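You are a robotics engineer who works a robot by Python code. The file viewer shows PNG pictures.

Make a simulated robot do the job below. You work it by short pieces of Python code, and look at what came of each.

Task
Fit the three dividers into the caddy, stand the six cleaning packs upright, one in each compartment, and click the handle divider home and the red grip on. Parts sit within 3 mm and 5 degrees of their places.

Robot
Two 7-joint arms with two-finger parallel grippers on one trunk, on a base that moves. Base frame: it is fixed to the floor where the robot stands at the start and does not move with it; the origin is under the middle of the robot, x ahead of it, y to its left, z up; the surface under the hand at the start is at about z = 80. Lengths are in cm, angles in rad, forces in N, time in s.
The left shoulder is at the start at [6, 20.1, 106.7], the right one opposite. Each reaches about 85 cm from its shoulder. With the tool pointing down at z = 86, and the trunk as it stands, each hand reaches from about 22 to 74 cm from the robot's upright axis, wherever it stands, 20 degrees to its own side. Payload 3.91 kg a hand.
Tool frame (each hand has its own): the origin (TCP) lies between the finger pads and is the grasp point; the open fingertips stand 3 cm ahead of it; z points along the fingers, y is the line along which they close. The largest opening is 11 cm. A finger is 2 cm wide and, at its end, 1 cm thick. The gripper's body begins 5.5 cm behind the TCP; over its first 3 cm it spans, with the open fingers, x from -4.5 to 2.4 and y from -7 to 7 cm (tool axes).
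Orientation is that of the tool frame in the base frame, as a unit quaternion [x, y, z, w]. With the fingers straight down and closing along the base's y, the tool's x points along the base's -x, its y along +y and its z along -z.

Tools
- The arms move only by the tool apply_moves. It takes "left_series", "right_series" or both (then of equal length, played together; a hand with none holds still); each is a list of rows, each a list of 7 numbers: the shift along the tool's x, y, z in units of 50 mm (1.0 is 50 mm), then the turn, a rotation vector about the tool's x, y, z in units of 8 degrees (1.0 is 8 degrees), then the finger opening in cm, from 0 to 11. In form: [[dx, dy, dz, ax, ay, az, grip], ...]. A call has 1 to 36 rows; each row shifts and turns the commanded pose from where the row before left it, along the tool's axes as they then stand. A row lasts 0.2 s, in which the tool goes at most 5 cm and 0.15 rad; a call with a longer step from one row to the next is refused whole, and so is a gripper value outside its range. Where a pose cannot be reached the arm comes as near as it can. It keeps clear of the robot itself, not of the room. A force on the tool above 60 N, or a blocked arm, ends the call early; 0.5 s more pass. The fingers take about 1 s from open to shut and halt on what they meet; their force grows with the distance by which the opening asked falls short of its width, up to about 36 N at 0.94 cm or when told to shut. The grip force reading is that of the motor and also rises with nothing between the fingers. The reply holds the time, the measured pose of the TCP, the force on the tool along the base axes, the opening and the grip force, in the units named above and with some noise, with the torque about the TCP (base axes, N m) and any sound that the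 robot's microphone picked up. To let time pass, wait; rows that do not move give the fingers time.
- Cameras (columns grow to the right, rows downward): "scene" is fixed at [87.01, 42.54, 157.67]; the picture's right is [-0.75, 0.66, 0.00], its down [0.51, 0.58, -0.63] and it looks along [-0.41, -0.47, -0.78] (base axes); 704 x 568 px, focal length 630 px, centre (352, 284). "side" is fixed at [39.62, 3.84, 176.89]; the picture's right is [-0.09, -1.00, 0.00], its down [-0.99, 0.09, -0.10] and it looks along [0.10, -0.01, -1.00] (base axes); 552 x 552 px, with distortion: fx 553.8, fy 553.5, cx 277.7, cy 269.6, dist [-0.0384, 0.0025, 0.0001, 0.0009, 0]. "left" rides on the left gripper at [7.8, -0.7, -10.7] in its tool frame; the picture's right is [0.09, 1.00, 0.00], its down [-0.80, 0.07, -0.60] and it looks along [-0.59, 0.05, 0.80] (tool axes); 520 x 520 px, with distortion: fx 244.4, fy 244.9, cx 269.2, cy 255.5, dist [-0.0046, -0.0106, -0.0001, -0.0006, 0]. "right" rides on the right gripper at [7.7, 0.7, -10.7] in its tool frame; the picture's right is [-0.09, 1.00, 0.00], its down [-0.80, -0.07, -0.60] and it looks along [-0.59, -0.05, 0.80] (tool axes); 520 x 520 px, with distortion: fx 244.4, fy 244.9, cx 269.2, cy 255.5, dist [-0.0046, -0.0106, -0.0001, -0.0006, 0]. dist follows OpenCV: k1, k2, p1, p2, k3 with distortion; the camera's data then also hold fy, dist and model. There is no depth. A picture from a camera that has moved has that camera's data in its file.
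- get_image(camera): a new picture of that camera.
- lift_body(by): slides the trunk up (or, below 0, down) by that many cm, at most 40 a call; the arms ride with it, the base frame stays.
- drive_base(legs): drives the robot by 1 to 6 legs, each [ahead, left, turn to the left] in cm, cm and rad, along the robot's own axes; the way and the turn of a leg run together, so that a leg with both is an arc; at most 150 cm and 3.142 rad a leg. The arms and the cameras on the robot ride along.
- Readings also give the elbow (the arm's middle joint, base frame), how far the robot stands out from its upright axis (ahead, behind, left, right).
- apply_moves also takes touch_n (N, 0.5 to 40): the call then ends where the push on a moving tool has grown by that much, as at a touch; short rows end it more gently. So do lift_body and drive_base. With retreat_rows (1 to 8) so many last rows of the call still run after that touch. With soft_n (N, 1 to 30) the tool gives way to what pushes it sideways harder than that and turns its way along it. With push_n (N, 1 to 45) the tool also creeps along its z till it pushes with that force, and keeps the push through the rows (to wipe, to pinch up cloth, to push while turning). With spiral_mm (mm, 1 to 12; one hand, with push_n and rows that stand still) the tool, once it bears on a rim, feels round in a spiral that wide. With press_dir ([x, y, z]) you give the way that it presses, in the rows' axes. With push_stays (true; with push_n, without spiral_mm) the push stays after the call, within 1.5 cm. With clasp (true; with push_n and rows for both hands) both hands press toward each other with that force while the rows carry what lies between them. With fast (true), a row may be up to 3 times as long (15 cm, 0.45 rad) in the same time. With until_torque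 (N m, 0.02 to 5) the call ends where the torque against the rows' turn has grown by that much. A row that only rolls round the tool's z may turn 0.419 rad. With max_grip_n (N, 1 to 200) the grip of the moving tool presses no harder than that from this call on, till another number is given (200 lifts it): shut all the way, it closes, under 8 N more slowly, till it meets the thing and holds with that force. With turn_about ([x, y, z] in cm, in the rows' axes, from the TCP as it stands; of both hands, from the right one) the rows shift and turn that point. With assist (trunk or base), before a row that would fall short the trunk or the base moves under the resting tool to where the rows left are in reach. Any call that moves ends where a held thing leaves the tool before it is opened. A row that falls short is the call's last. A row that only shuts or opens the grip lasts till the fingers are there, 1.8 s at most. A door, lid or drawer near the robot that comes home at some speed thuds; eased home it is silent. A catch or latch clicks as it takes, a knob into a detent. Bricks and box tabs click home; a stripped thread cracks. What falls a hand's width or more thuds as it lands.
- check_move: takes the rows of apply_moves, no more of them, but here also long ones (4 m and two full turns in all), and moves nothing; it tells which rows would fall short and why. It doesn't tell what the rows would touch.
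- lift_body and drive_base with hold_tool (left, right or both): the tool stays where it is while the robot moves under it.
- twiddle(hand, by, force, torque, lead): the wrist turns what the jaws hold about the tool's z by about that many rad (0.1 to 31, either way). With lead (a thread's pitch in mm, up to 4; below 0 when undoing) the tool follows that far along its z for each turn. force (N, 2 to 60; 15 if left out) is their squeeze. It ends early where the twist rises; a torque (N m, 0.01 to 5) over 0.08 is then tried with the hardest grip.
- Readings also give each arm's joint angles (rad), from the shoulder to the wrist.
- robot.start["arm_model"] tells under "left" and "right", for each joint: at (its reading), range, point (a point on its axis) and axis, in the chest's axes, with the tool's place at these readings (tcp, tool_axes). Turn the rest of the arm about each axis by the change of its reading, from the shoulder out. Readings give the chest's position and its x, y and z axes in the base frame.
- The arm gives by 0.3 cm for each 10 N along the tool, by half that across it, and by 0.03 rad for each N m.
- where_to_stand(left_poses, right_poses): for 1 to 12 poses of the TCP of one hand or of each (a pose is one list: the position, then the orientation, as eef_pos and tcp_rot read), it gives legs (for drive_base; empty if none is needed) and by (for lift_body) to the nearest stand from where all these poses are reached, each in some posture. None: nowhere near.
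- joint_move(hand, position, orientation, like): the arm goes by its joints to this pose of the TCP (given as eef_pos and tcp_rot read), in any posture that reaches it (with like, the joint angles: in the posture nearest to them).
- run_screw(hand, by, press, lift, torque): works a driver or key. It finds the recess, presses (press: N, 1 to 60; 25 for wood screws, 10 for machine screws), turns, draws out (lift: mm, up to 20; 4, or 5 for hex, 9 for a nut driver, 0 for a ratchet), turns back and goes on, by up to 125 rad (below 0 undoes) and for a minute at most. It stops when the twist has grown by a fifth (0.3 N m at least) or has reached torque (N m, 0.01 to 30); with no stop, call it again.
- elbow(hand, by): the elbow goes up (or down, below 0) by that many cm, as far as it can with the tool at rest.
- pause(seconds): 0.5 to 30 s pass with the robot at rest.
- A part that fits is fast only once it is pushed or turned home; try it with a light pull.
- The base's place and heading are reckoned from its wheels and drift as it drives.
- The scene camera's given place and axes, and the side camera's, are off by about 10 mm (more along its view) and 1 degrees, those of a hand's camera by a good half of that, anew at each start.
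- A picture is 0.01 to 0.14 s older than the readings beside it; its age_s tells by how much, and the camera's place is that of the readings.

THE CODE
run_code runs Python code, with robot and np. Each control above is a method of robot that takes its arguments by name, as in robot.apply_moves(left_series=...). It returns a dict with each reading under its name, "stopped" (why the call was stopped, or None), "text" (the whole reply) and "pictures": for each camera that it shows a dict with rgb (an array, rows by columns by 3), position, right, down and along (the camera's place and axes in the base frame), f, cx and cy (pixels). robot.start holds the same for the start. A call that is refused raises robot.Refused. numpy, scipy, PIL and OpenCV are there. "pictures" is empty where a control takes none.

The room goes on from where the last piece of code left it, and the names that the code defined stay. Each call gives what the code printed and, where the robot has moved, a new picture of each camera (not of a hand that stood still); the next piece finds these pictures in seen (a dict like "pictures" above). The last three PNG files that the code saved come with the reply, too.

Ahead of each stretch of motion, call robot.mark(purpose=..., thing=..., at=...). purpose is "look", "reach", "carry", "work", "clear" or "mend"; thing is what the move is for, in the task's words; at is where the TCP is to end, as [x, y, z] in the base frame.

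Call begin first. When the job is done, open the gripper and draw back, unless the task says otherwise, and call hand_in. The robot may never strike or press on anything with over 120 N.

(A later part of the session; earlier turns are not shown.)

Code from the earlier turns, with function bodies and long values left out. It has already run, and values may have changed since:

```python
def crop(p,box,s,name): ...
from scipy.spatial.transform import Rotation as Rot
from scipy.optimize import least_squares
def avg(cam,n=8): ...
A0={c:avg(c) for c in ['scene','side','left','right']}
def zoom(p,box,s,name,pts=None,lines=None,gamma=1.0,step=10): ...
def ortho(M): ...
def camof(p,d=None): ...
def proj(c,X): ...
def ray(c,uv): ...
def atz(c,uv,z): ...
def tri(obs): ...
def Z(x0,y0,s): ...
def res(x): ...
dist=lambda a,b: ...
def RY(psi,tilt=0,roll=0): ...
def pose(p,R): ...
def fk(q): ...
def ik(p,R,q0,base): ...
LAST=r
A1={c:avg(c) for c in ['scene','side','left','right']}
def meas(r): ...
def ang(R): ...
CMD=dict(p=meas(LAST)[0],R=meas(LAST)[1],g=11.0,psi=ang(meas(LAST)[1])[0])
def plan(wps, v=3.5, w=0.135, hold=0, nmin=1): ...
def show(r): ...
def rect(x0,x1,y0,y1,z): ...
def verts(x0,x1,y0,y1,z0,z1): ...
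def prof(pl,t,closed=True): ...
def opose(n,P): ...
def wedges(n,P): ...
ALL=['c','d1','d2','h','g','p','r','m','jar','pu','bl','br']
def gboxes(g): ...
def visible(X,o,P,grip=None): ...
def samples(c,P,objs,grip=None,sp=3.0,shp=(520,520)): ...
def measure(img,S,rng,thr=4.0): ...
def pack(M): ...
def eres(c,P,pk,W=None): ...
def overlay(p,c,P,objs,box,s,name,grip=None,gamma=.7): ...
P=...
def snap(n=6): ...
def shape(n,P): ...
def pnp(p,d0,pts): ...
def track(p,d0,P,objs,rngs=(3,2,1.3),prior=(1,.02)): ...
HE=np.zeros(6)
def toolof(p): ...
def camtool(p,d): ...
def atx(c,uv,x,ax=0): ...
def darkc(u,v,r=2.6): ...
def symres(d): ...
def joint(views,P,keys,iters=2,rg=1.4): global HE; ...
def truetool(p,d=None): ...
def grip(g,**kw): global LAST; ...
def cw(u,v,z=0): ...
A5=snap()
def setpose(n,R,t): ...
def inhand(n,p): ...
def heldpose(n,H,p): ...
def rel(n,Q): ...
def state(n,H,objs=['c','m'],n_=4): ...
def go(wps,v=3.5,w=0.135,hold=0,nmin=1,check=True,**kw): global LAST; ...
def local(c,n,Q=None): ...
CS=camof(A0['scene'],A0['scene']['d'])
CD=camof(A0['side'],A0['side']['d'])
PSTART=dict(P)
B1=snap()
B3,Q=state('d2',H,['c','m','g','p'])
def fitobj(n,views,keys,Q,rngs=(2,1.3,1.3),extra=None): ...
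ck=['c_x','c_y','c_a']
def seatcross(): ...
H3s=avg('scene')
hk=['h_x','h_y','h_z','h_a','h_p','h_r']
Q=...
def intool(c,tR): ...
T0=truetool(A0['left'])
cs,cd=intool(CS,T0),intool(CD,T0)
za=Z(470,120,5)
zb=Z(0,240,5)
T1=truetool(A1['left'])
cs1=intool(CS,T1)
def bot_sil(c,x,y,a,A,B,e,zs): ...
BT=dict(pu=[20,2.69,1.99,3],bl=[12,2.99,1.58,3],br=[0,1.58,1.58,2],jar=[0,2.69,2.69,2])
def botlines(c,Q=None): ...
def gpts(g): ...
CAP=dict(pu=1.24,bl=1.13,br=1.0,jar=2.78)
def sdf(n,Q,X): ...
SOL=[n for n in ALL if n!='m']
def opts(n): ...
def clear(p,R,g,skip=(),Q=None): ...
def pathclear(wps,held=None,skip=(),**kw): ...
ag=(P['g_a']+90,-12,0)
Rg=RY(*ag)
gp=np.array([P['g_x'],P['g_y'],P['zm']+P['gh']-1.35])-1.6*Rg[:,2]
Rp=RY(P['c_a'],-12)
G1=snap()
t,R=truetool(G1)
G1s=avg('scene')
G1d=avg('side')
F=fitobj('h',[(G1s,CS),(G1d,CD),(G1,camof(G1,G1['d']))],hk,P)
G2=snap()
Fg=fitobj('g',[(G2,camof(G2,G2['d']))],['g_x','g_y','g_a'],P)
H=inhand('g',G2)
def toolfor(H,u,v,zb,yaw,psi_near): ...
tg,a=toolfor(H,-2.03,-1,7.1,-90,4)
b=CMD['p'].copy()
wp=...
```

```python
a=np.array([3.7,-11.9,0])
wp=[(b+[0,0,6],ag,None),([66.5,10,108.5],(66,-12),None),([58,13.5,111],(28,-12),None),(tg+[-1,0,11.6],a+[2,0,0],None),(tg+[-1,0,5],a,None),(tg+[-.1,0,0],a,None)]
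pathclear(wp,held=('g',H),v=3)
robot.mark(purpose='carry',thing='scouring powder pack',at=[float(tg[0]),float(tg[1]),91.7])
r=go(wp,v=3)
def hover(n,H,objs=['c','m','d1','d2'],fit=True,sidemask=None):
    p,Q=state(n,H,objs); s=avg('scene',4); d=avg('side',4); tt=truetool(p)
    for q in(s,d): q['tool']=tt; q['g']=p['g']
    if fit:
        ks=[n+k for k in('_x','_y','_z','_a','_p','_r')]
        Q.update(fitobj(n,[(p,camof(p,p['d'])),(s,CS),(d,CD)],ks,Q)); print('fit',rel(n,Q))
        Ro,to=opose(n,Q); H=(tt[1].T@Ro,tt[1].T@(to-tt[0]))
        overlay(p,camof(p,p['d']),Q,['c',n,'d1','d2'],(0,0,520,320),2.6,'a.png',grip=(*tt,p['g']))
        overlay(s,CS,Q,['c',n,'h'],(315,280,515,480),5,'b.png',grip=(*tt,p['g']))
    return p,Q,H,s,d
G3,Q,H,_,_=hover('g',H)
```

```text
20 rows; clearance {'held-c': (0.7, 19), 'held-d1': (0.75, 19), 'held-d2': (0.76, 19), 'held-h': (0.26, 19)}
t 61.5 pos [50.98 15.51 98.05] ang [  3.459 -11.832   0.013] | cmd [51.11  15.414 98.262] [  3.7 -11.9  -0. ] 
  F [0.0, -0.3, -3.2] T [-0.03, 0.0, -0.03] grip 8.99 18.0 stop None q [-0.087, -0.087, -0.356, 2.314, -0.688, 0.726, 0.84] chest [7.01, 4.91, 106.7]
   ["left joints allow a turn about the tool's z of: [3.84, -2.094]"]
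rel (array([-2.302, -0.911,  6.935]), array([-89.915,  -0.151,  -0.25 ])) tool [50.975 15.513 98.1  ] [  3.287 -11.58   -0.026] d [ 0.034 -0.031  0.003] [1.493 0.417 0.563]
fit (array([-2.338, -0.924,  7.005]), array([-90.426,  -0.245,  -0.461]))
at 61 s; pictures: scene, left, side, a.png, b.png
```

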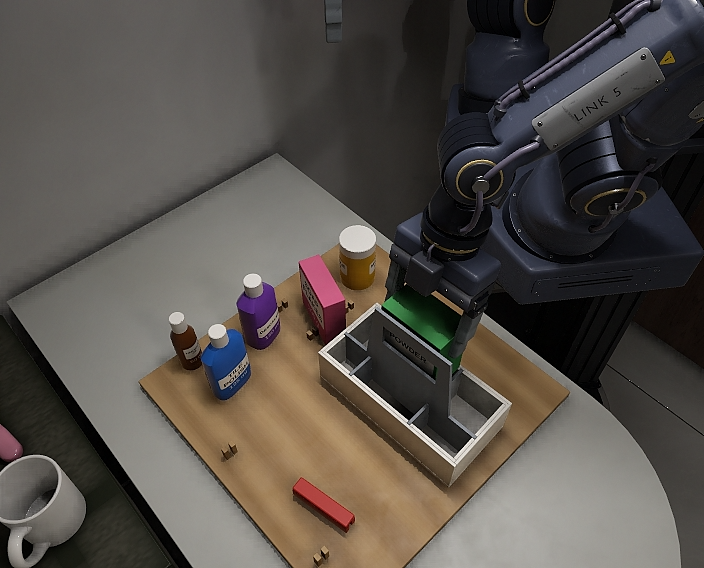

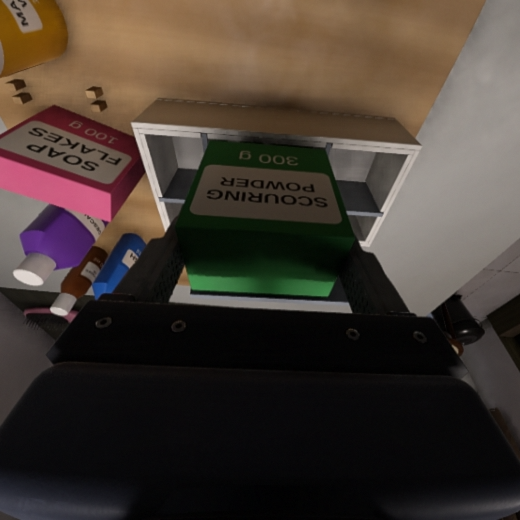

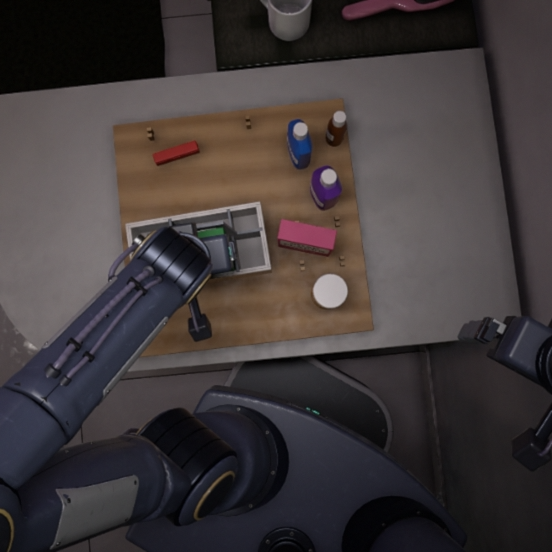

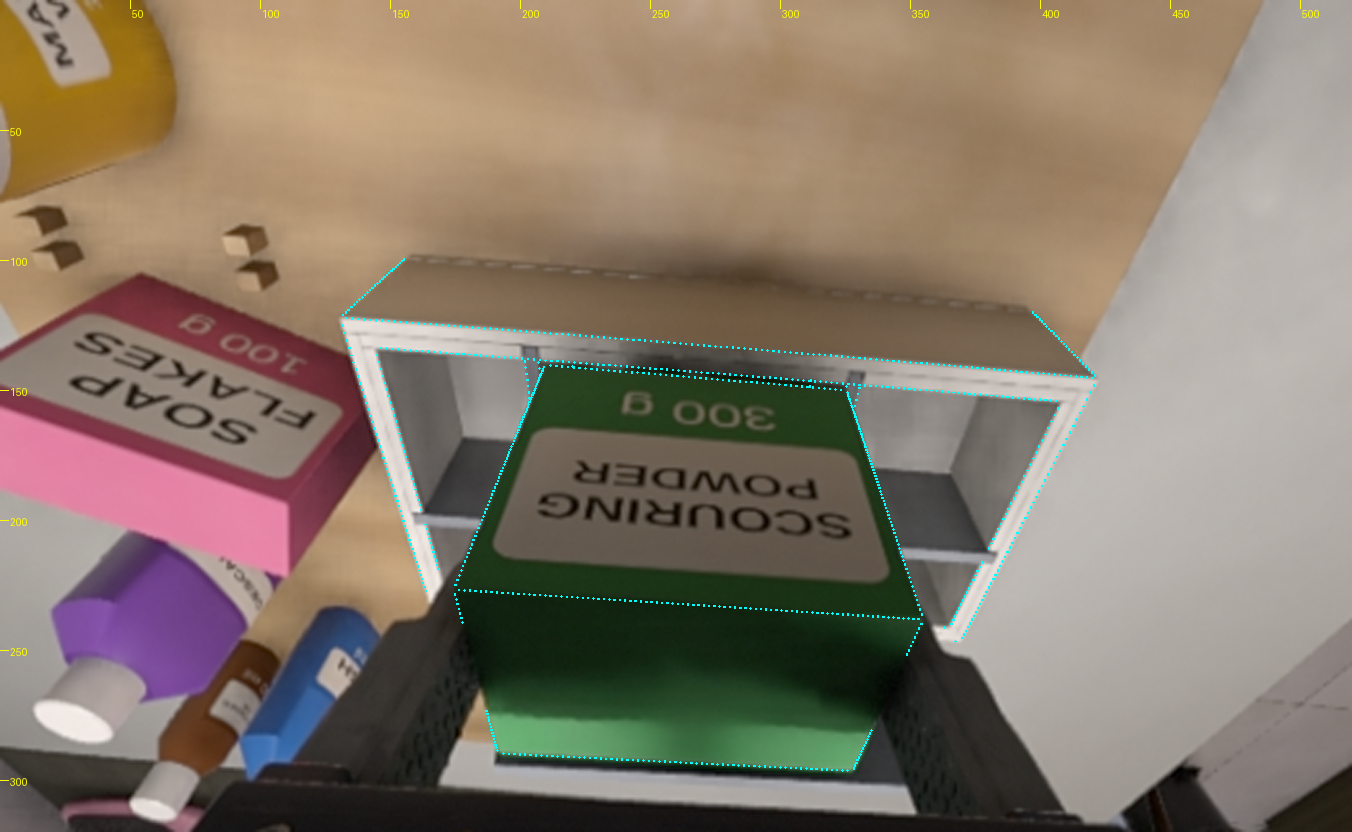

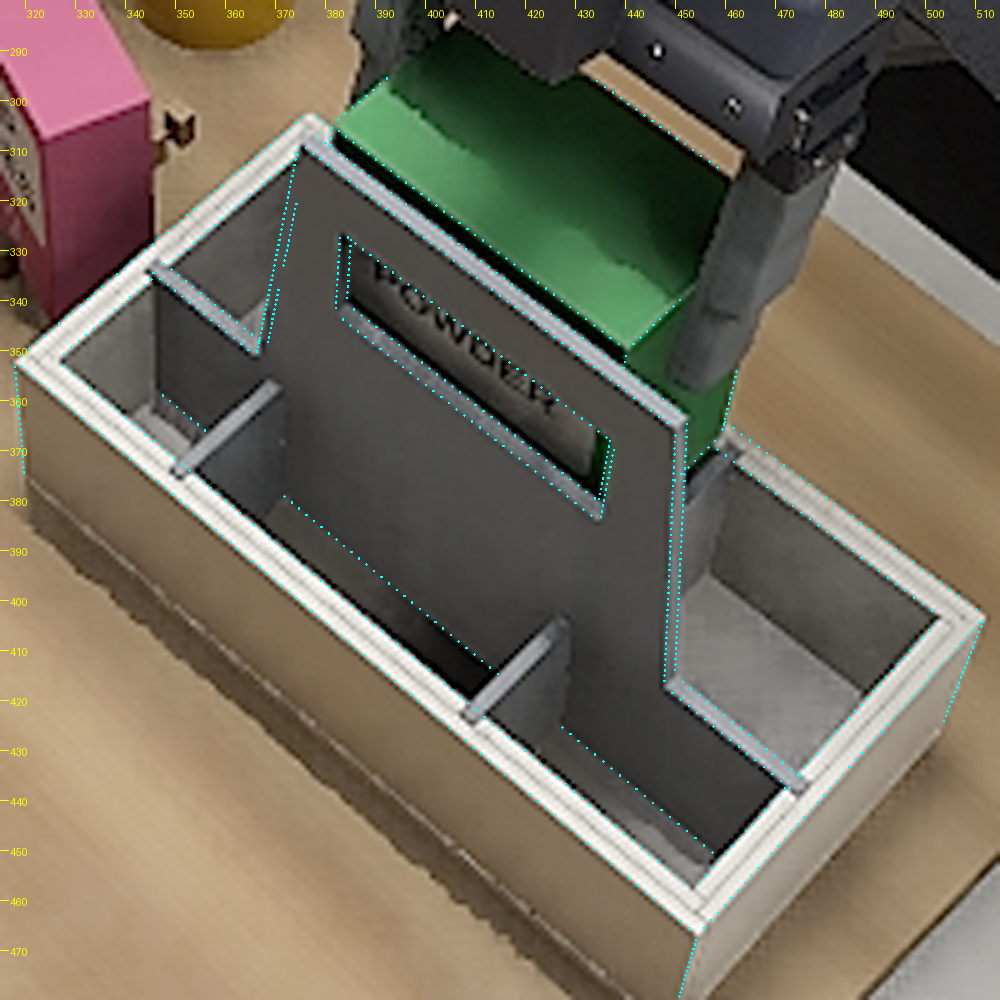

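```python
def lower(n,H,p,u,v,yaw,gain=.85,rot=True):
    t,R=truetool(p); a0=ang(R); a0[0]+=360*round((CMD['psi']-a0[0])/360)
    ac=ang(CMD['R']); ac[0]+=360*round((CMD['psi']-ac[0])/360)
    if rot: tg,a=toolfor(H,u,v,.6,yaw,CMD['psi'])
    else: tg,a=cw(u,v,P['zm']+.6)-R@H[1],a0
    an=ac+gain*(a-a0); d=tg-t; b=CMD['p']+np.r_[gain*d[:2],0]; print('delta',d,a-a0)
    r=go([(b+[0,0,-.05],an,None),(b+[0,0,-.3],an,None),(b+[0,0,d[2]-.25],an,None)],v=.4,touch_n=4)
    return state(n,H,['c','m','d1','d2'])
G4,Q=lower('g',H,G3,-2.01,-1,-90)
```

```text
delta [ 0.255 -0.105 -6.409] [ 0.376 -0.46  -0.253]
t 65.9 pos [51.4  15.51 91.7 ] ang [  3.797 -12.176  -0.056] | cmd [51.326 15.325 91.7  ] [  4.019 -12.291  -0.215] 
  F [-0.6, 0.2, -3.1] T [0.0, 0.04, 0.0] grip 8.99 18.2 stop stopped in row 19 (left hand): the force on the tool changed by as much as was asked; the commanded pose now lies on the row's line, as far along as the tool got q [-0.021, 0.131, -0.422, 2.381, -0.862, 0.424, 1.007] chest [7.02, 4.9, 106.7]
   ["left joints allow a turn about the tool's z of: [4.014, -4.014]", "stopped in row 19 (left hand): the force on the tool changed by as much as was asked; the commanded pose now lies on the row's line, as far along as the tool got"]
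rel (array([-2.01 , -0.974,  0.668]), array([-89.961,  -0.169,  -0.049])) tool [51.234 15.463 91.759] [  3.738 -11.992  -0.106] d [-0.007 -0.078 -0.077] [ 2.152 -0.722  2.251]
at 66 s; pictures: scene, left, side
```

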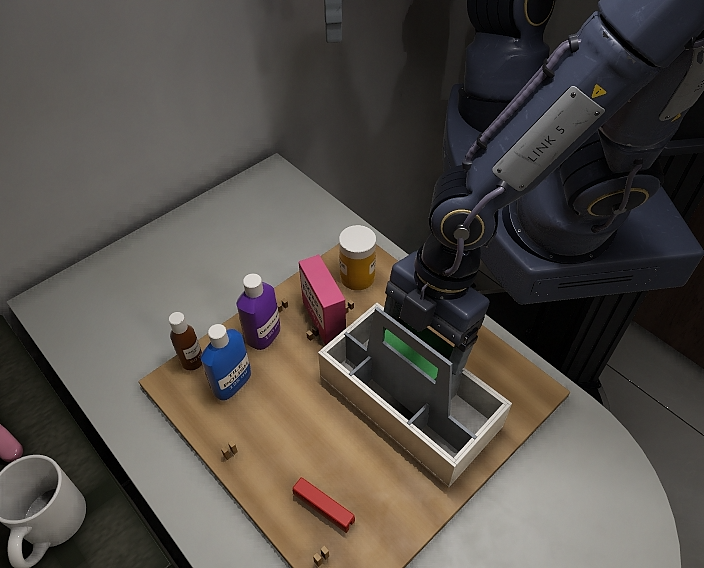

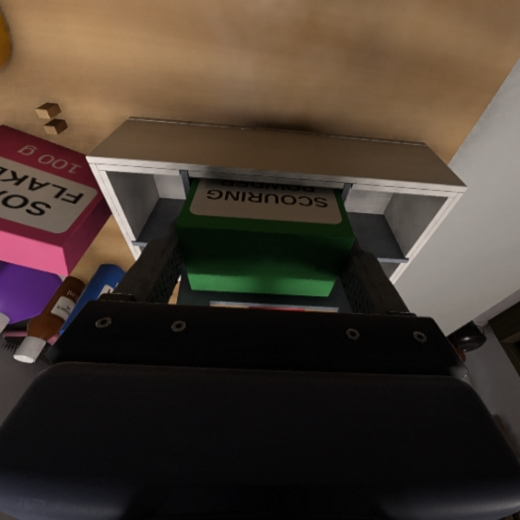

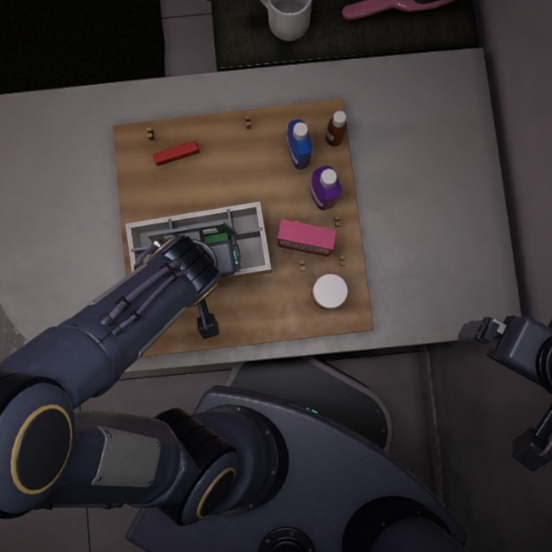

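```python
def placed(n,u,v,yaw): P.update({n+'_x':cw(u,v)[0],n+'_y':cw(u,v)[1],n+'_z':.6,n+'_a':P['c_a']+yaw,n+'_p':0,n+'_r':0})
placed('g',-2.01,-1,-90)
b=CMD['p'].copy()
robot.mark(purpose='clear',thing='scouring powder pack',at=[float(b[0]),float(b[1]),97])
grip(10.2)
ap=(P['p_a']-90,10,0); Rp=RY(*ap); gp=np.array([P['p_x'],P['p_y'],P['zm']+P['ph']-1.25])-1.7*Rp[:,2]
R_=RY(P['c_a'],10); print('at place',clear(cw(3.12,-1,P['zm']+.6+P['ph']-1.25)-1.7*R_[:,2],R_,10))
wp=[([b[0]-.5,b[1],96.2],(4,-12),None),([50.9,8,99.8],(-5,-2),None),(gp-6.5*Rp[:,2]+[-.3,.2,0],ap,None),(gp-3.5*Rp[:,2],ap,None),(gp,ap,None)]
assert pathclear(wp,v=3)>.3
robot.mark(purpose='reach',thing='soap flakes pack',at=list(map(float,gp)))
r=go(wp,v=3)
K1=snap(); K1['d']=track(K1,HE,P,['c','m','p'],prior=(.1,.003)); t,R=truetool(K1); print(t,ang(R)); H=inhand('p',K1); print(H)
assert abs(H[1][1])<.25
grip(0,max_grip_n=15)
```

```text
t 66.8 pos [51.34 15.28 91.77] ang [  3.797 -12.062  -0.06 ] | cmd [51.326 15.325 91.7  ] [  4.019 -12.291  -0.215] 
  F [0.4, -0.2, 0.0] T [-0.04, 0.01, -0.04] grip 10.17 0.1 stop None q [-0.021, 0.133, -0.421, 2.377, -0.857, 0.426, 1.005] chest [7.22, 4.84, 106.76]
   ['left_mean force: [-0.1, -0.25, -0.4]', "left joints allow a turn about the tool's z of: [4.014, -4.014]"]
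at place {'c': 1.43, 'd1': 0.99, 'd2': 0.99, 'h': 0.58, 'g': 1.34}
12 rows; clearance {'c': (0.85, 11), 'd1': (1.82, 0), 'd2': (1.79, 0), 'h': (1.13, 0), 'g': (0.53, 0), 'p': (0.6, 10)}
t 69.7 pos [53.67 -1.34 90.94] ang [-17.099   9.964   0.106] | cmd [53.81  -1.454 90.862] [-16.969  10.     -0.   ] 
  F [1.2, 0.1, -0.2] T [0.0, 0.01, -0.01] grip 10.17 0.1 stop None q [-0.12, 0.586, -0.171, 1.833, -0.258, 0.904, 0.48] chest [7.24, 4.79, 106.76]
   ["left joints allow a turn about the tool's z of: [4.189, -3.665]"]
[53.763 -1.46  90.965] [-17.     10.017   0.078]
(array([[ 0.001,  0.985,  0.174],
       [ 1.   , -0.   , -0.001],
       [-0.001,  0.174, -0.985]]), array([-1.491,  0.032,  9.89 ]))
t 71.0 pos [53.63 -1.25 91.01] ang [-17.089   9.981  -0.009] | cmd [53.81  -1.454 90.862] [-16.969  10.     -0.   ] 
  F [0.4, 0.8, 2.3] T [0.0, -0.06, 0.01] grip 8.89 14.1 stop None q [-0.12, 0.585, -0.171, 1.831, -0.258, 0.909, 0.478] chest [7.2, 4.83, 106.66]
   ['left_mean force: [-0.34, -0.02, 0.43]', "left joints allow a turn about the tool's z of: [4.189, -3.665]"]
at 71 s; pictures: scene, left, side
```

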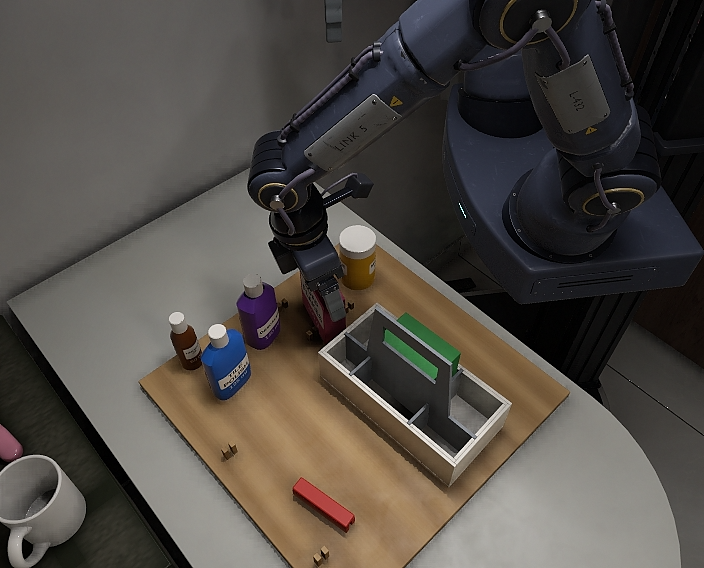

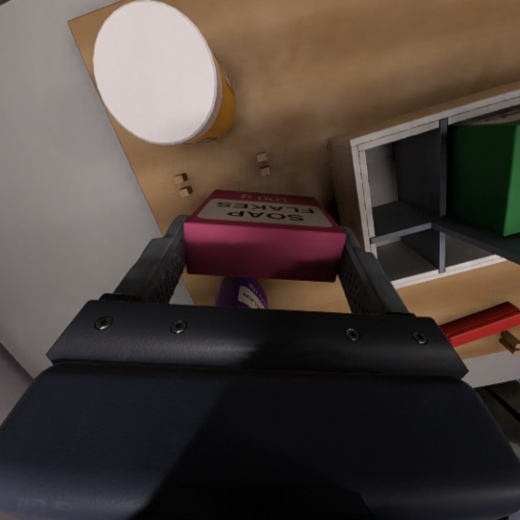

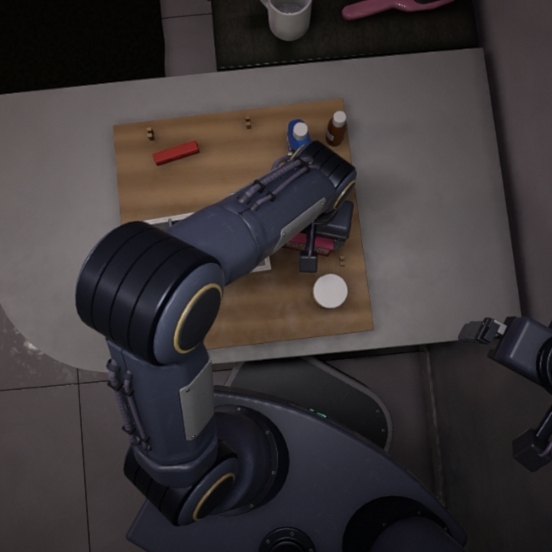

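```python
K2s=avg('scene',4); F=fitobj('c',[(K2s,CS)],ck,P); print(F)
F=fitobj('h',[(K2s,CS),(K1,camof(K1,K1['d']))],hk,P); print(rel('h',{**P,**F})); P.update(F)
H=(H[0],np.array([H[1][0],0,H[1][2]]))
tg,a=toolfor(H,3.16,-1,7.1,90,4); b=CMD['p'].copy(); print(tg,a)
wp=[(b+[0,0,5.5],ap,None),([56.3,.5,99.8],(-9,10),None),([59,6.5,100.3],(2,10),None),(tg+[1.0,-1.5,1.3],a,None),(tg,a,None)]
assert pathclear(wp,held=('p',H),v=2.6)>.1
robot.mark(purpose='carry',thing='soap flakes pack',at=[float(tg[0]),float(tg[1]),91.5])
r=go(wp,v=2.6)
K3,Q,H,_,_=hover('p',H,objs=['c','m','d1','d2','g','h'])
```

```text
{'c_x': 53.7398248320154, 'c_y': 16.58254383600232, 'c_a': 4.016255021168919}
(array([1.103, 0.035, 0.77 ]), array([-90.278,   0.006,  -0.05 ]))
[57.212 15.84  98.065] [ 3.974 10.017  0.078]
13 rows; clearance {'c': (1.6, 0), 'held-c': (0.73, 12), 'held-d1': (0.76, 12), 'held-d2': (0.76, 12), 'h': (0.56, 12), 'held-h': (0.24, 12), 'held-g': (0.9, 12), 'held-pu': (1.48, 5)}
t 74.1 pos [57.2  15.86 98.13] ang [3.668 9.874 0.143] | cmd [57.212 15.84  98.065] [ 3.974 10.017  0.078] 
  F [-0.1, -0.6, 0.4] T [0.01, -0.02, 0.0] grip 8.88 13.8 stop None q [0.12, 0.243, -0.349, 1.854, -0.218, 1.084, 0.335] chest [7.03, 4.98, 106.64]
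   ["left joints allow a turn about the tool's z of: [3.491, -3.84]"]
rel (array([ 3.182, -1.033,  7.144]), array([89.669,  0.017,  0.041])) tool [57.244 15.811 98.109] [ 3.64  10.058  0.095] d [0.023 0.061 0.042] [0.131 0.668 0.739]
fit (array([ 3.208, -1.058,  7.044]), array([89.621,  0.269,  0.076]))
at 74 s; pictures: scene, left, side, a.png, b.png
```

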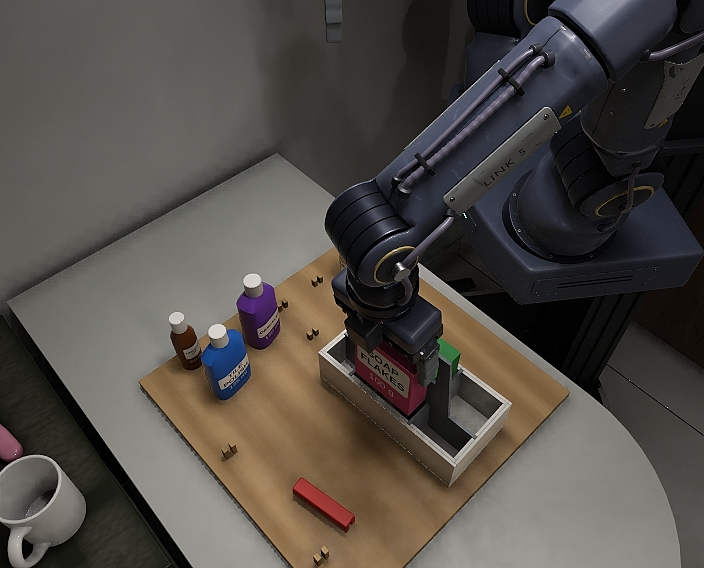

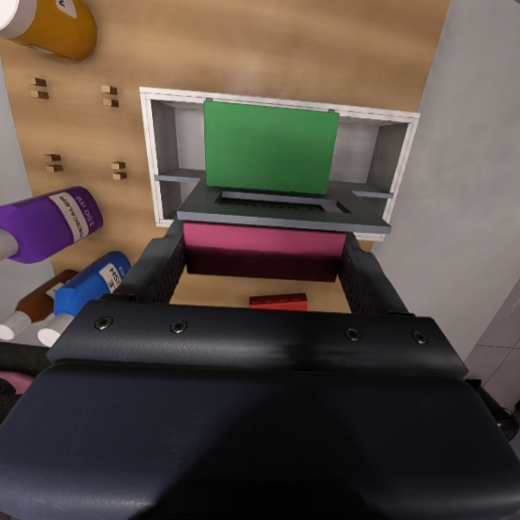

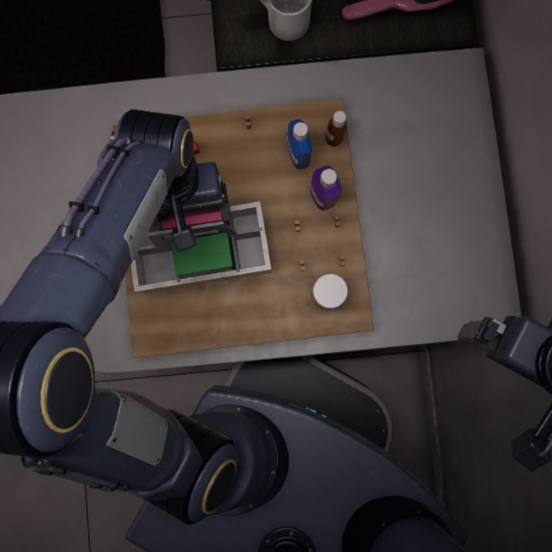

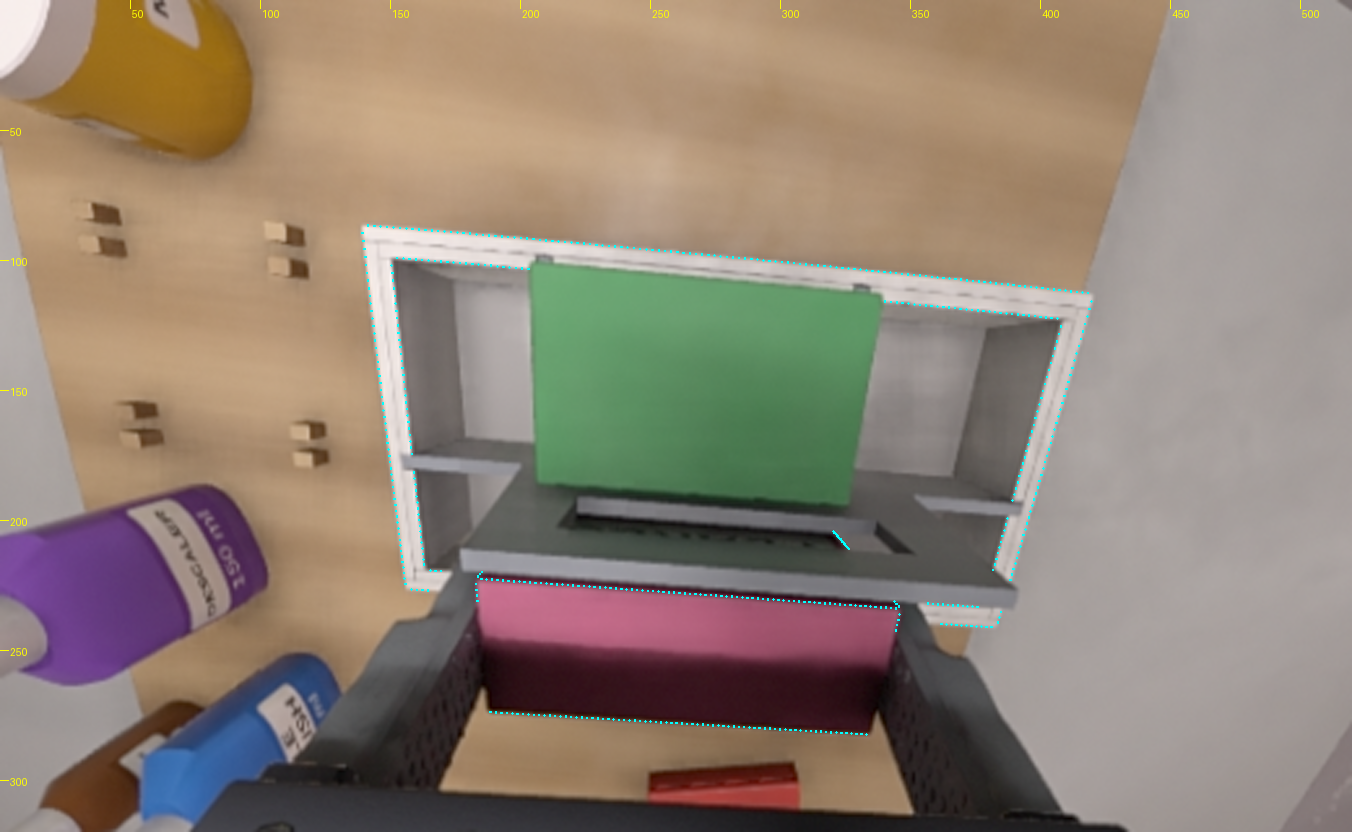

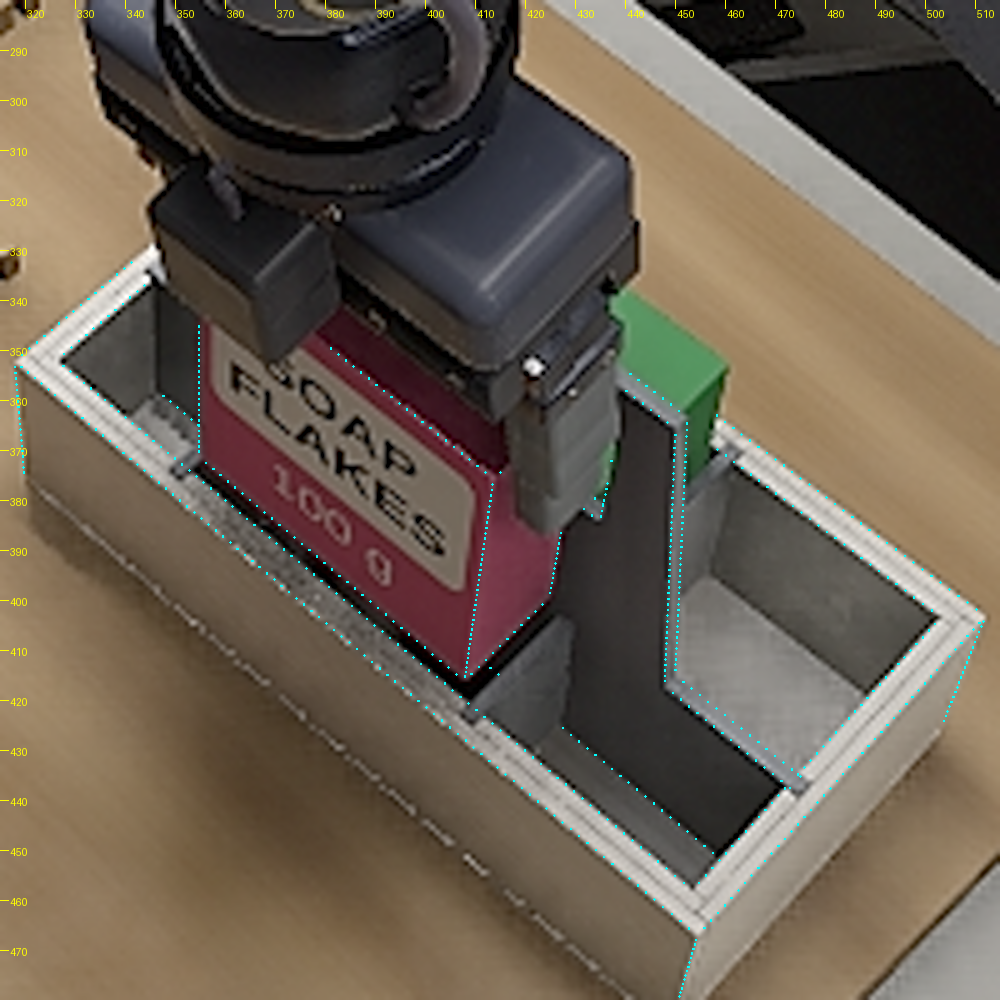

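```python
K4,Q=lower('p',H,K3,3.12,-1,90)
placed('p',3.12,-1,90)
res_=[]
for psi in range(-130,141,10):
    for tilt in (-20,-10,0,10,20):
        R_=RY(psi,tilt); tp=cw(-2.01,7.34,P['zm']+.6+P['jarH']-1.0)-2*R_[:,2]
        c_=clear(tp,R_,6.5,skip=('jar','pu','bl','br','r','d2')); res_.append((min(c_.values()),psi,tilt,c_))
res_.sort(key=lambda x:-x[0])
for x in res_[:14]: print(x)
```

```text
delta [-0.102  0.005 -6.444] [ 0.426 -0.076 -0.273]
t 78.5 pos [57.13 15.95 91.6 ] ang [3.784 9.874 0.133] | cmd [57.126 15.844 91.6  ] [ 4.337  9.952 -0.154] 
  F [0.4, -0.3, -0.9] T [0.01, -0.03, -0.02] grip 8.88 13.1 stop stopped in row 19 (left hand): the force on the tool changed by as much as was asked; the commanded pose now lies on the row's line, as far along as the tool got q [0.187, 0.379, -0.356, 1.909, -0.19, 0.881, 0.293] chest [7.04, 4.97, 106.64]
   ["left joints allow a turn about the tool's z of: [3.665, -3.84]", "stopped in row 19 (left hand): the force on the tool changed by as much as was asked; the commanded pose now lies on the row's line, as far along as the tool got"]
rel (array([ 3.176, -0.917,  0.591]), array([89.664,  0.279, -0.015])) tool [57.186 15.95  91.656] [3.681 9.967 0.105] d [0.034 0.075 0.073] [-0.137  1.24   0.144]
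(0.85, 120, 10, {'c': 1.0, 'd1': 1.4, 'h': 0.85, 'g': 1.13})
(0.73, -60, -20, {'c': 0.88, 'd1': 1.55, 'h': 0.73, 'g': 1.01})
(0.73, 120, 20, {'c': 0.88, 'd1': 1.55, 'h': 0.73, 'g': 1.01})
(0.49, 130, 0, {'c': 1.16, 'd1': 1.17, 'h': 0.49, 'g': 0.54})
(0.42, 130, 10, {'c': 1.0, 'd1': 1.28, 'h': 0.85, 'g': 0.42})
(0.31, -50, -20, {'c': 0.88, 'd1': 1.31, 'h': 0.73, 'g': 0.31})
(0.31, 130, 20, {'c': 0.88, 'd1': 1.31, 'h': 0.73, 'g': 0.31})
(0.27, -70, -10, {'c': 1.0, 'd1': 1.72, 'h': 0.27, 'g': 1.8})
(0.27, 110, 10, {'c': 1.0, 'd1': 1.72, 'h': 0.27, 'g': 1.8})
(0.22, 120, 0, {'c': 1.16, 'd1': 1.27, 'h': 0.22, 'g': 1.28})
(0.21, -60, -10, {'c': 1.0, 'd1': 1.4, 'h': 0.21, 'g': 1.13})
(0.19, -70, -20, {'c': 0.88, 'd1': 1.83, 'h': 0.19, 'g': 1.68})
(0.19, 110, 20, {'c': 0.88, 'd1': 1.83, 'h': 0.19, 'g': 1.68})
(0.14, -50, -10, {'c': 1.0, 'd1': 1.28, 'h': 0.14, 'g': 0.42})
at 79 s; pictures: scene, left, side
```

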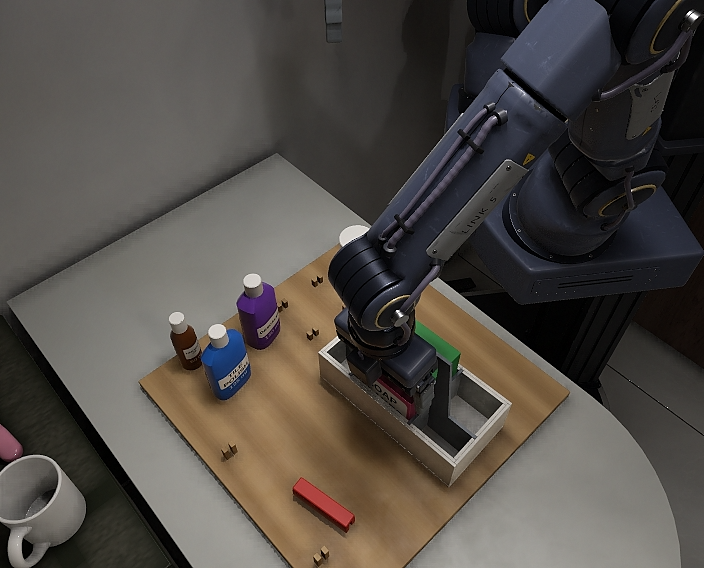

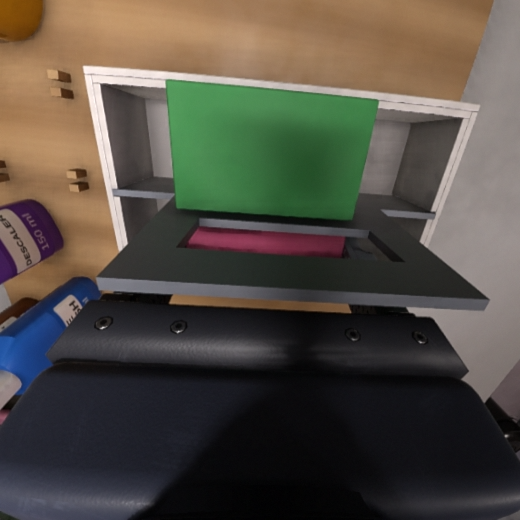

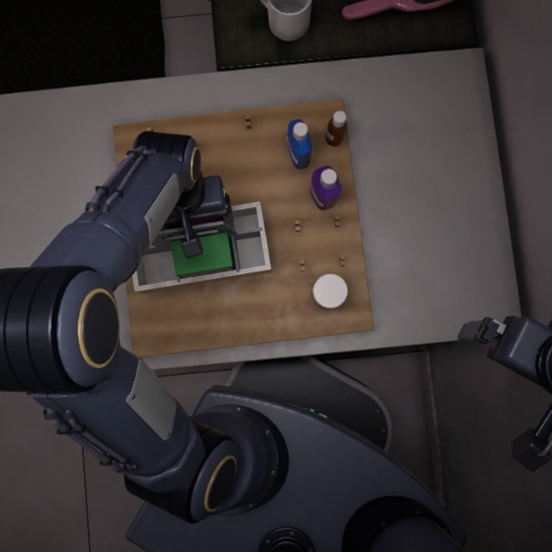

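```python
_shape1=shape
def ring(A,B,e,z,m=24):
    th=np.linspace(0,2*np.pi,m+1); return np.stack([A*np.sign(np.cos(th))*np.abs(np.cos(th))**(2/e),B*np.sign(np.sin(th))*np.abs(np.sin(th))**(2/e),np.full(m+1,z)],1)
ZB=dict(pu=8.3,bl=8.3,br=6.0,jar=7.0)
def silpts(n,Q,c):
    R,t=opose(n,Q); o=R.T@(c['t']-t); A,B,e=Q[n+'A'],Q[n+'B'] if n in('pu','bl') else Q[n+'A'],Q[n+'E']; X=[];T=[]
    for (A_,B_,e_,z0,z1,k) in [(A,B,e,.8,ZB[n],14),(Q[n+'C'],Q[n+'C'],2,Q[n+'H']-1.4,Q[n+'H']-.3,3)]:
        L=ring(A_,B_,e_,0,1440); d=L[:,:2]-o[:2]; an=np.arctan2(-o[0]*d[:,1]+o[1]*d[:,0],-(d@o[:2]))
        for i in (an.argmin(),an.argmax()):
            for z in np.linspace(z0,z1,k): X.append([L[i,0],L[i,1],z]); T.append([0,0,1])
    for th in np.linspace(0,2*np.pi,20,endpoint=False):
        rr=Q[n+'C']-.03; X.append([rr*np.cos(th),rr*np.sin(th),Q[n+'H']]); T.append([-np.sin(th),np.cos(th),0])
    return np.array(X)@R.T+t,np.array(T)@R.T
def fitbot(n,views,keys,Q,rngs=(2.5,1.5,1.3),verbose=True):
    Q=dict(Q)
    for k in keys: Q.setdefault(k,0)
    x00=np.array([Q[k] for k in keys],float)
    for rg in rngs:
        Ms=[]
        for p,c in views:
            X,T=silpts(n,Q,c); uv=proj(c,X); tv=proj(c,X+T*.01)-uv; tv/=np.linalg.norm(tv,axis=1)[:,None]; Y=(X-c['t'])@c['R']; sh=p['rgb'].shape
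            ok=(Y[:,2]>1)&(np.abs(Y[:,:2]).max(1)<1.25*Y[:,2])&(uv.min(1)>5)&(uv[:,0]<sh[1]-5)&(uv[:,1]<sh[0]-5)&visible(X,c['t'],{**Q,**p.get('world',{}),n+'_x':0},(*p['tool'],p['g']) if 'tool' in p else None)
            if 'mask' in p: ok&=~p['mask'](uv[:,0],uv[:,1])
            Ms.append(pack(measure(p['rgb'],[(n,i,0,uv[i],np.array([-tv[i,1],tv[i,0]])) for i in np.where(ok)[0]],rg)))
        def f(x):
            W={**Q,**dict(zip(keys,x))}; r=[]
            for (p,c),M in zip(views,Ms):
                if n in M:
                    k,_,uv,N,w=M[n]; e=((proj(c,silpts(n,W,c)[0][k])-uv)*N).sum(1)*w; r.append(np.sign(e)*np.sqrt(np.log1p((e/.5)**2))*.7)
            return np.concatenate(r+[(x-x00)/3])
        s=least_squares(f,[Q[k] for k in keys]); Q.update(zip(keys,s.x))
    sd=np.sqrt(np.diag(np.linalg.inv(s.jac.T@s.jac)))*.5
    if verbose: print(n,len(s.fun),{k:(round(float(Q[k]),2),round(float(e),2)) for k,e in zip(keys,sd)})
    return {k:float(Q[k]) for k in keys}
for n in BT: P.update({n+'A':BT[n][1],n+'B':BT[n][2],n+'E':BT[n][3],n+'C':CAP[n]})
W0={k:v for k,v in PSTART.items() if k.split('_')[0] in('g','p','d1','d2','h')}; W0.update(g_z=0,p_z=0,d1_z=0,d2_z=0,h_z=0)
for q in (A1['left'],B1,B3,G3,A5,K1): q['world']=W0
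K4s=avg('scene'); K4d=avg('side'); K4s['mask']=lambda u,v:u>315
BV=[(K4s,CS),(K4d,CD)]+[(q,camof(q,q['d'])) for q in (A1['left'],B1,B3,G3,K3,K1)]
for n in ('pu','bl'): P.update(fitbot(n,BV,[n+k for k in('_x','_y','_a','A','B','E','C','H')],P))
for n in ('br','jar'): P.update(fitbot(n,BV+[(K2s,CS)],[n+k for k in('_x','_y','A','C','H')],P))
```

```text
pu 288 {'pu_x': (61.76, 0.0), 'pu_y': (-5.43, 0.01), 'pu_a': (19.53, 0.57), 'puA': (2.67, 0.01), 'puB': (1.87, 0.06), 'puE': (3.84, 0.3), 'puC': (1.22, 0.0), 'puH': (12.45, 0.01)}
bl 216 {'bl_x': (69.8, 0.01), 'bl_y': (-1.8, 0.01), 'bl_a': (12.76, 0.5), 'blA': (2.98, 0.02), 'blB': (1.31, 0.06), 'blE': (5.49, 0.65), 'blC': (1.12, 0.01), 'blH': (12.38, 0.02)}
br 227 {'br_x': (71.96, 0.01), 'br_y': (-8.45, 0.01), 'brA': (1.61, 0.01), 'brC': (1.0, 0.01), 'brH': (10.4, 0.01)}
jar 238 {'jar_x': (44.28, 0.01), 'jar_y': (-4.2, 0.01), 'jarA': (2.67, 0.01), 'jarC': (2.72, 0.0), 'jarH': (8.95, 0.02)}
at 79 s; pictures: none, as the robot has not moved
```

```python
b=CMD['p'].copy()
robot.mark(purpose='clear',thing='soap flakes pack',at=[float(b[0]),float(b[1]),100])
grip(10.1)
aj=(-60,-20,0); Rj=RY(*aj); gp=np.array([P['jar_x'],P['jar_y'],P['zm']+P['jarH']-1.0])-1.9*Rj[:,2]
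wp=[(b+[.6,0,5],(4,10),None),([57.8,11,101.8],(-5,6),9),([49,0,102.5],(-40,-10),7),(gp+[0,0,6],(-59,-19.5),6.8),(gp,aj,6.8)]
assert pathclear(wp,v=3)>.3
robot.mark(purpose='reach',thing='wax jar pack',at=list(map(float,gp)))
r=go(wp,v=3)
J1=snap(); J1['d']=track(J1,HE,P,['c','m'],prior=(.1,.003)); t,R=truetool(J1); print(t,ang(R)); H=inhand('jar',J1); print(H, H[1]+H[0]@[0,0,8])
assert abs(H[1][1])<.25
grip(0,max_grip_n=20)
J2=snap(); J2['d']=track(J2,HE,P,['c','m'],prior=(.1,.003)); H=inhand('jar',J2); H[1][1]=0; print(H)
```

```text
t 79.3 pos [57.18 16.06 91.72] ang [4.247 9.987 0.089] | cmd [57.126 15.844 91.6  ] [ 4.337  9.952 -0.154] 
  F [-0.4, 0.4, -1.1] T [0.0, 0.02, 0.0] grip 10.1 0.1 stop None q [0.188, 0.379, -0.358, 1.908, -0.187, 0.883, 0.297] chest [7.03, 4.97, 106.65]
   ['left_mean force: [-0.11, 0.24, -0.08]', "left joints allow a turn about the tool's z of: [3.665, -3.84]"]
17 rows; clearance {'c': (1.95, 0), 'd1': (1.7, 0), 'd2': (1.67, 0), 'h': (0.53, 0), 'g': (1.33, 0), 'p': (0.54, 0), 'jar': (0.62, 15)}
t 83.8 pos [43.88 -3.38 90.6 ] ang [-60.304 -19.864   0.045] | cmd [43.958 -3.636 90.703] [-60. -20.  -0.] 
  F [-0.4, -0.9, 0.5] T [0.01, -0.02, 0.02] grip 6.93 0.0 stop None q [-0.473, 0.403, -0.333, 2.416, -1.047, 0.127, 0.705] chest [7.0, 4.93, 106.64]
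   ["left joints allow a turn about the tool's z of: [4.014, -4.712]"]
[44.096 -3.4   90.678] [-60.283 -19.85   -0.085]
(array([[-0.466,  0.817, -0.34 ],
       [ 0.868,  0.496,  0.001],
       [ 0.17 , -0.294, -0.941]]), array([ 2.558, -0.247,  9.401])) [-0.159 -0.236  1.876]
t 85.2 pos [43.86 -3.39 90.67] ang [-60.336 -19.84    0.199] | cmd [43.958 -3.636 90.703] [-60. -20.  -0.] 
  F [0.5, 0.2, 1.9] T [0.0, 0.04, 0.05] grip 5.37 17.5 stop None q [-0.456, 0.396, -0.312, 2.416, -1.037, 0.138, 0.691] chest [6.99, 4.93, 106.65]
   ['left_mean force: [0.21, 0.03, 0.65]', "left joints allow a turn about the tool's z of: [4.014, -4.712]"]
(array([[-0.466,  0.818, -0.338],
       [ 0.869,  0.495, -0.002],
       [ 0.165, -0.295, -0.941]]), array([2.442, 0.   , 9.489]))
at 85 s; pictures: scene, left, side
```

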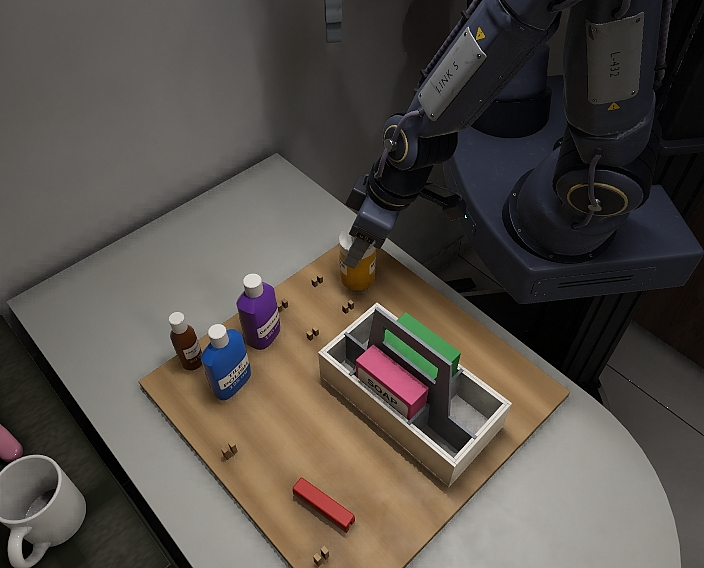

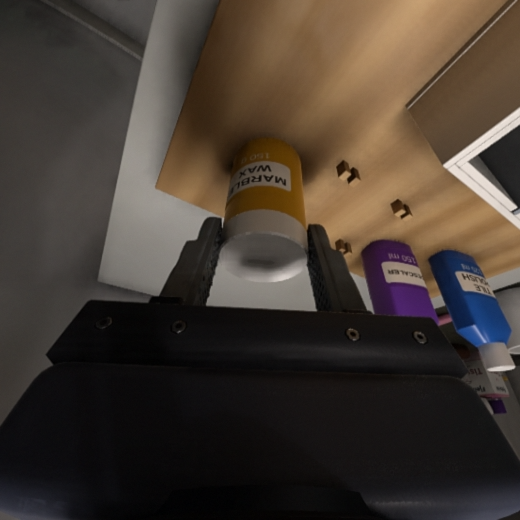

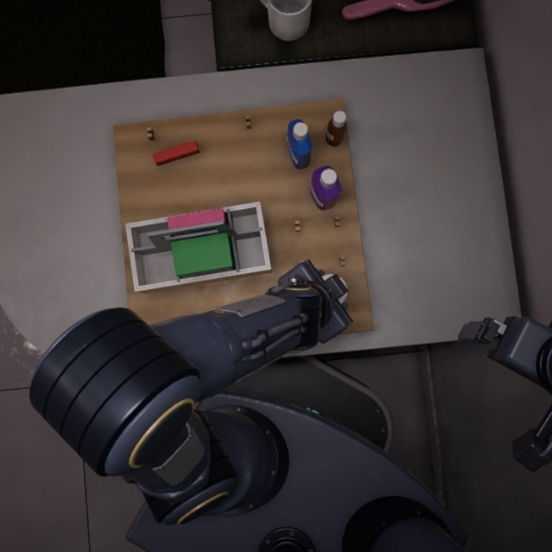

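```python
J2s=avg('scene',4); J2d=avg('side',4); VV=[(J2s,CS),(J2d,CD)]
def refresh(VV,boxes=True):
    P.update(fitobj('c',VV,ck,P)); seatcross(); print('caddy',[round(P[k],3) for k in ck])
    P.update(fitobj('h',VV,hk,P)); print('handle',rel('h',P))
    if boxes:
        for n in 'gp': P.update(fitobj(n,VV,[n+k for k in('_x','_y','_z','_a')],P)); print(n,rel(n,P))
refresh(VV)
tg=cw(-2.05,7.34,P['zm']+7.1)-Rj@H[1]; b=CMD['p'].copy()
wp=[(b+[0,0,5],aj,None),([46,3,102.5],aj,None),([48,15,103.6],aj,None),(tg+[-1,.3,5.3],aj,None),(tg,aj,None)]
assert pathclear(wp,held=('jar',H),v=3)>.1
robot.mark(purpose='carry',thing='wax jar pack',at=[float(tg[0]),float(tg[1]),91.3])
r=go(wp,v=3)
def hoverb(n,H,keys=('_x','_y','_z','_p','_r'),smask=None,dmask=None):
    p,Q=state(n,H,['c','m','g','p','h']); s=avg('scene',4); d=avg('side',4); tt=truetool(p)
    for q in(s,d): q['tool']=tt; q['g']=p['g']
    Q.update(fitbot(n,[(p,camof(p,p['d'])),(s,CS),(d,CD)],[n+k for k in keys],Q)); print('fit',rel(n,Q))
    Ro,to=opose(n,Q); H2=(tt[1].T@Ro,tt[1].T@(to-tt[0])); X=silpts(n,Q,CS)[0]; c=camof(p,p['d'])
    rg=ring(BT[n][1],BT[n][2],BT[n][3],0.25,60)@Ro.T+to
    zoom(p,(130,60,400,310),4,'a.png',pts=proj(c,silpts(n,Q,c)[0]),lines=[list(map(tuple,proj(c,rg)))],gamma=.6)
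    zoom(s,(315,260,515,480),5,'b.png',pts=proj(CS,X),lines=[list(map(tuple,proj(CS,rg)))],gamma=.7)
    return p,Q,H2
J3,Q,H2=hoverb('jar',H)
```

```text
caddy [53.742, 16.587, 4.006]
handle (array([1.098, 0.035, 0.765]), array([-90.278,   0.03 ,  -0.074]))
g (array([-2.006, -0.977,  0.648]), array([-89.867,   0.   ,   0.   ]))
p (array([ 3.189, -0.843,  0.54 ]), array([90.286,  0.   ,  0.   ]))
17 rows; clearance {'held-c': (0.72, 16), 'held-d1': (0.9, 16), 'h': (1.36, 16), 'held-h': (0.43, 16), 'held-g': (1.14, 16)}
t 89.2 pos [50.98 24.72 97.8 ] ang [-60.294 -19.766   0.105] | cmd [50.709 24.59  97.819] [-60. -20.  -0.] 
  F [-0.1, 0.2, -1.8] T [-0.02, 0.03, 0.0] grip 5.37 17.4 stop None q [-0.178, -0.26, -0.998, 2.217, -0.169, 0.721, -1.241] chest [6.98, 5.02, 106.68]
   ["left joints allow a turn about the tool's z of: [2.793, -4.538]"]
rel (array([-1.884,  7.637,  7.076]), array([-3.961, -0.049,  0.044])) tool [50.891 24.869 97.798] [-60.286 -19.744   0.079] d [-0.011 -0.014  0.003] [-0.499 -1.371 -0.877]
jar 96 {'jar_x': (51.25, 0.02), 'jar_y': (24.21, 0.02), 'jar_z': (7.18, 0.01), 'jar_p': (0.6, 0.17), 'jar_r': (1.12, 0.15)}
fit (array([-1.957,  7.78 ,  7.178]), array([-3.961,  0.599,  1.124]))
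at 89 s; pictures: scene, left, side, a.png, b.png
```

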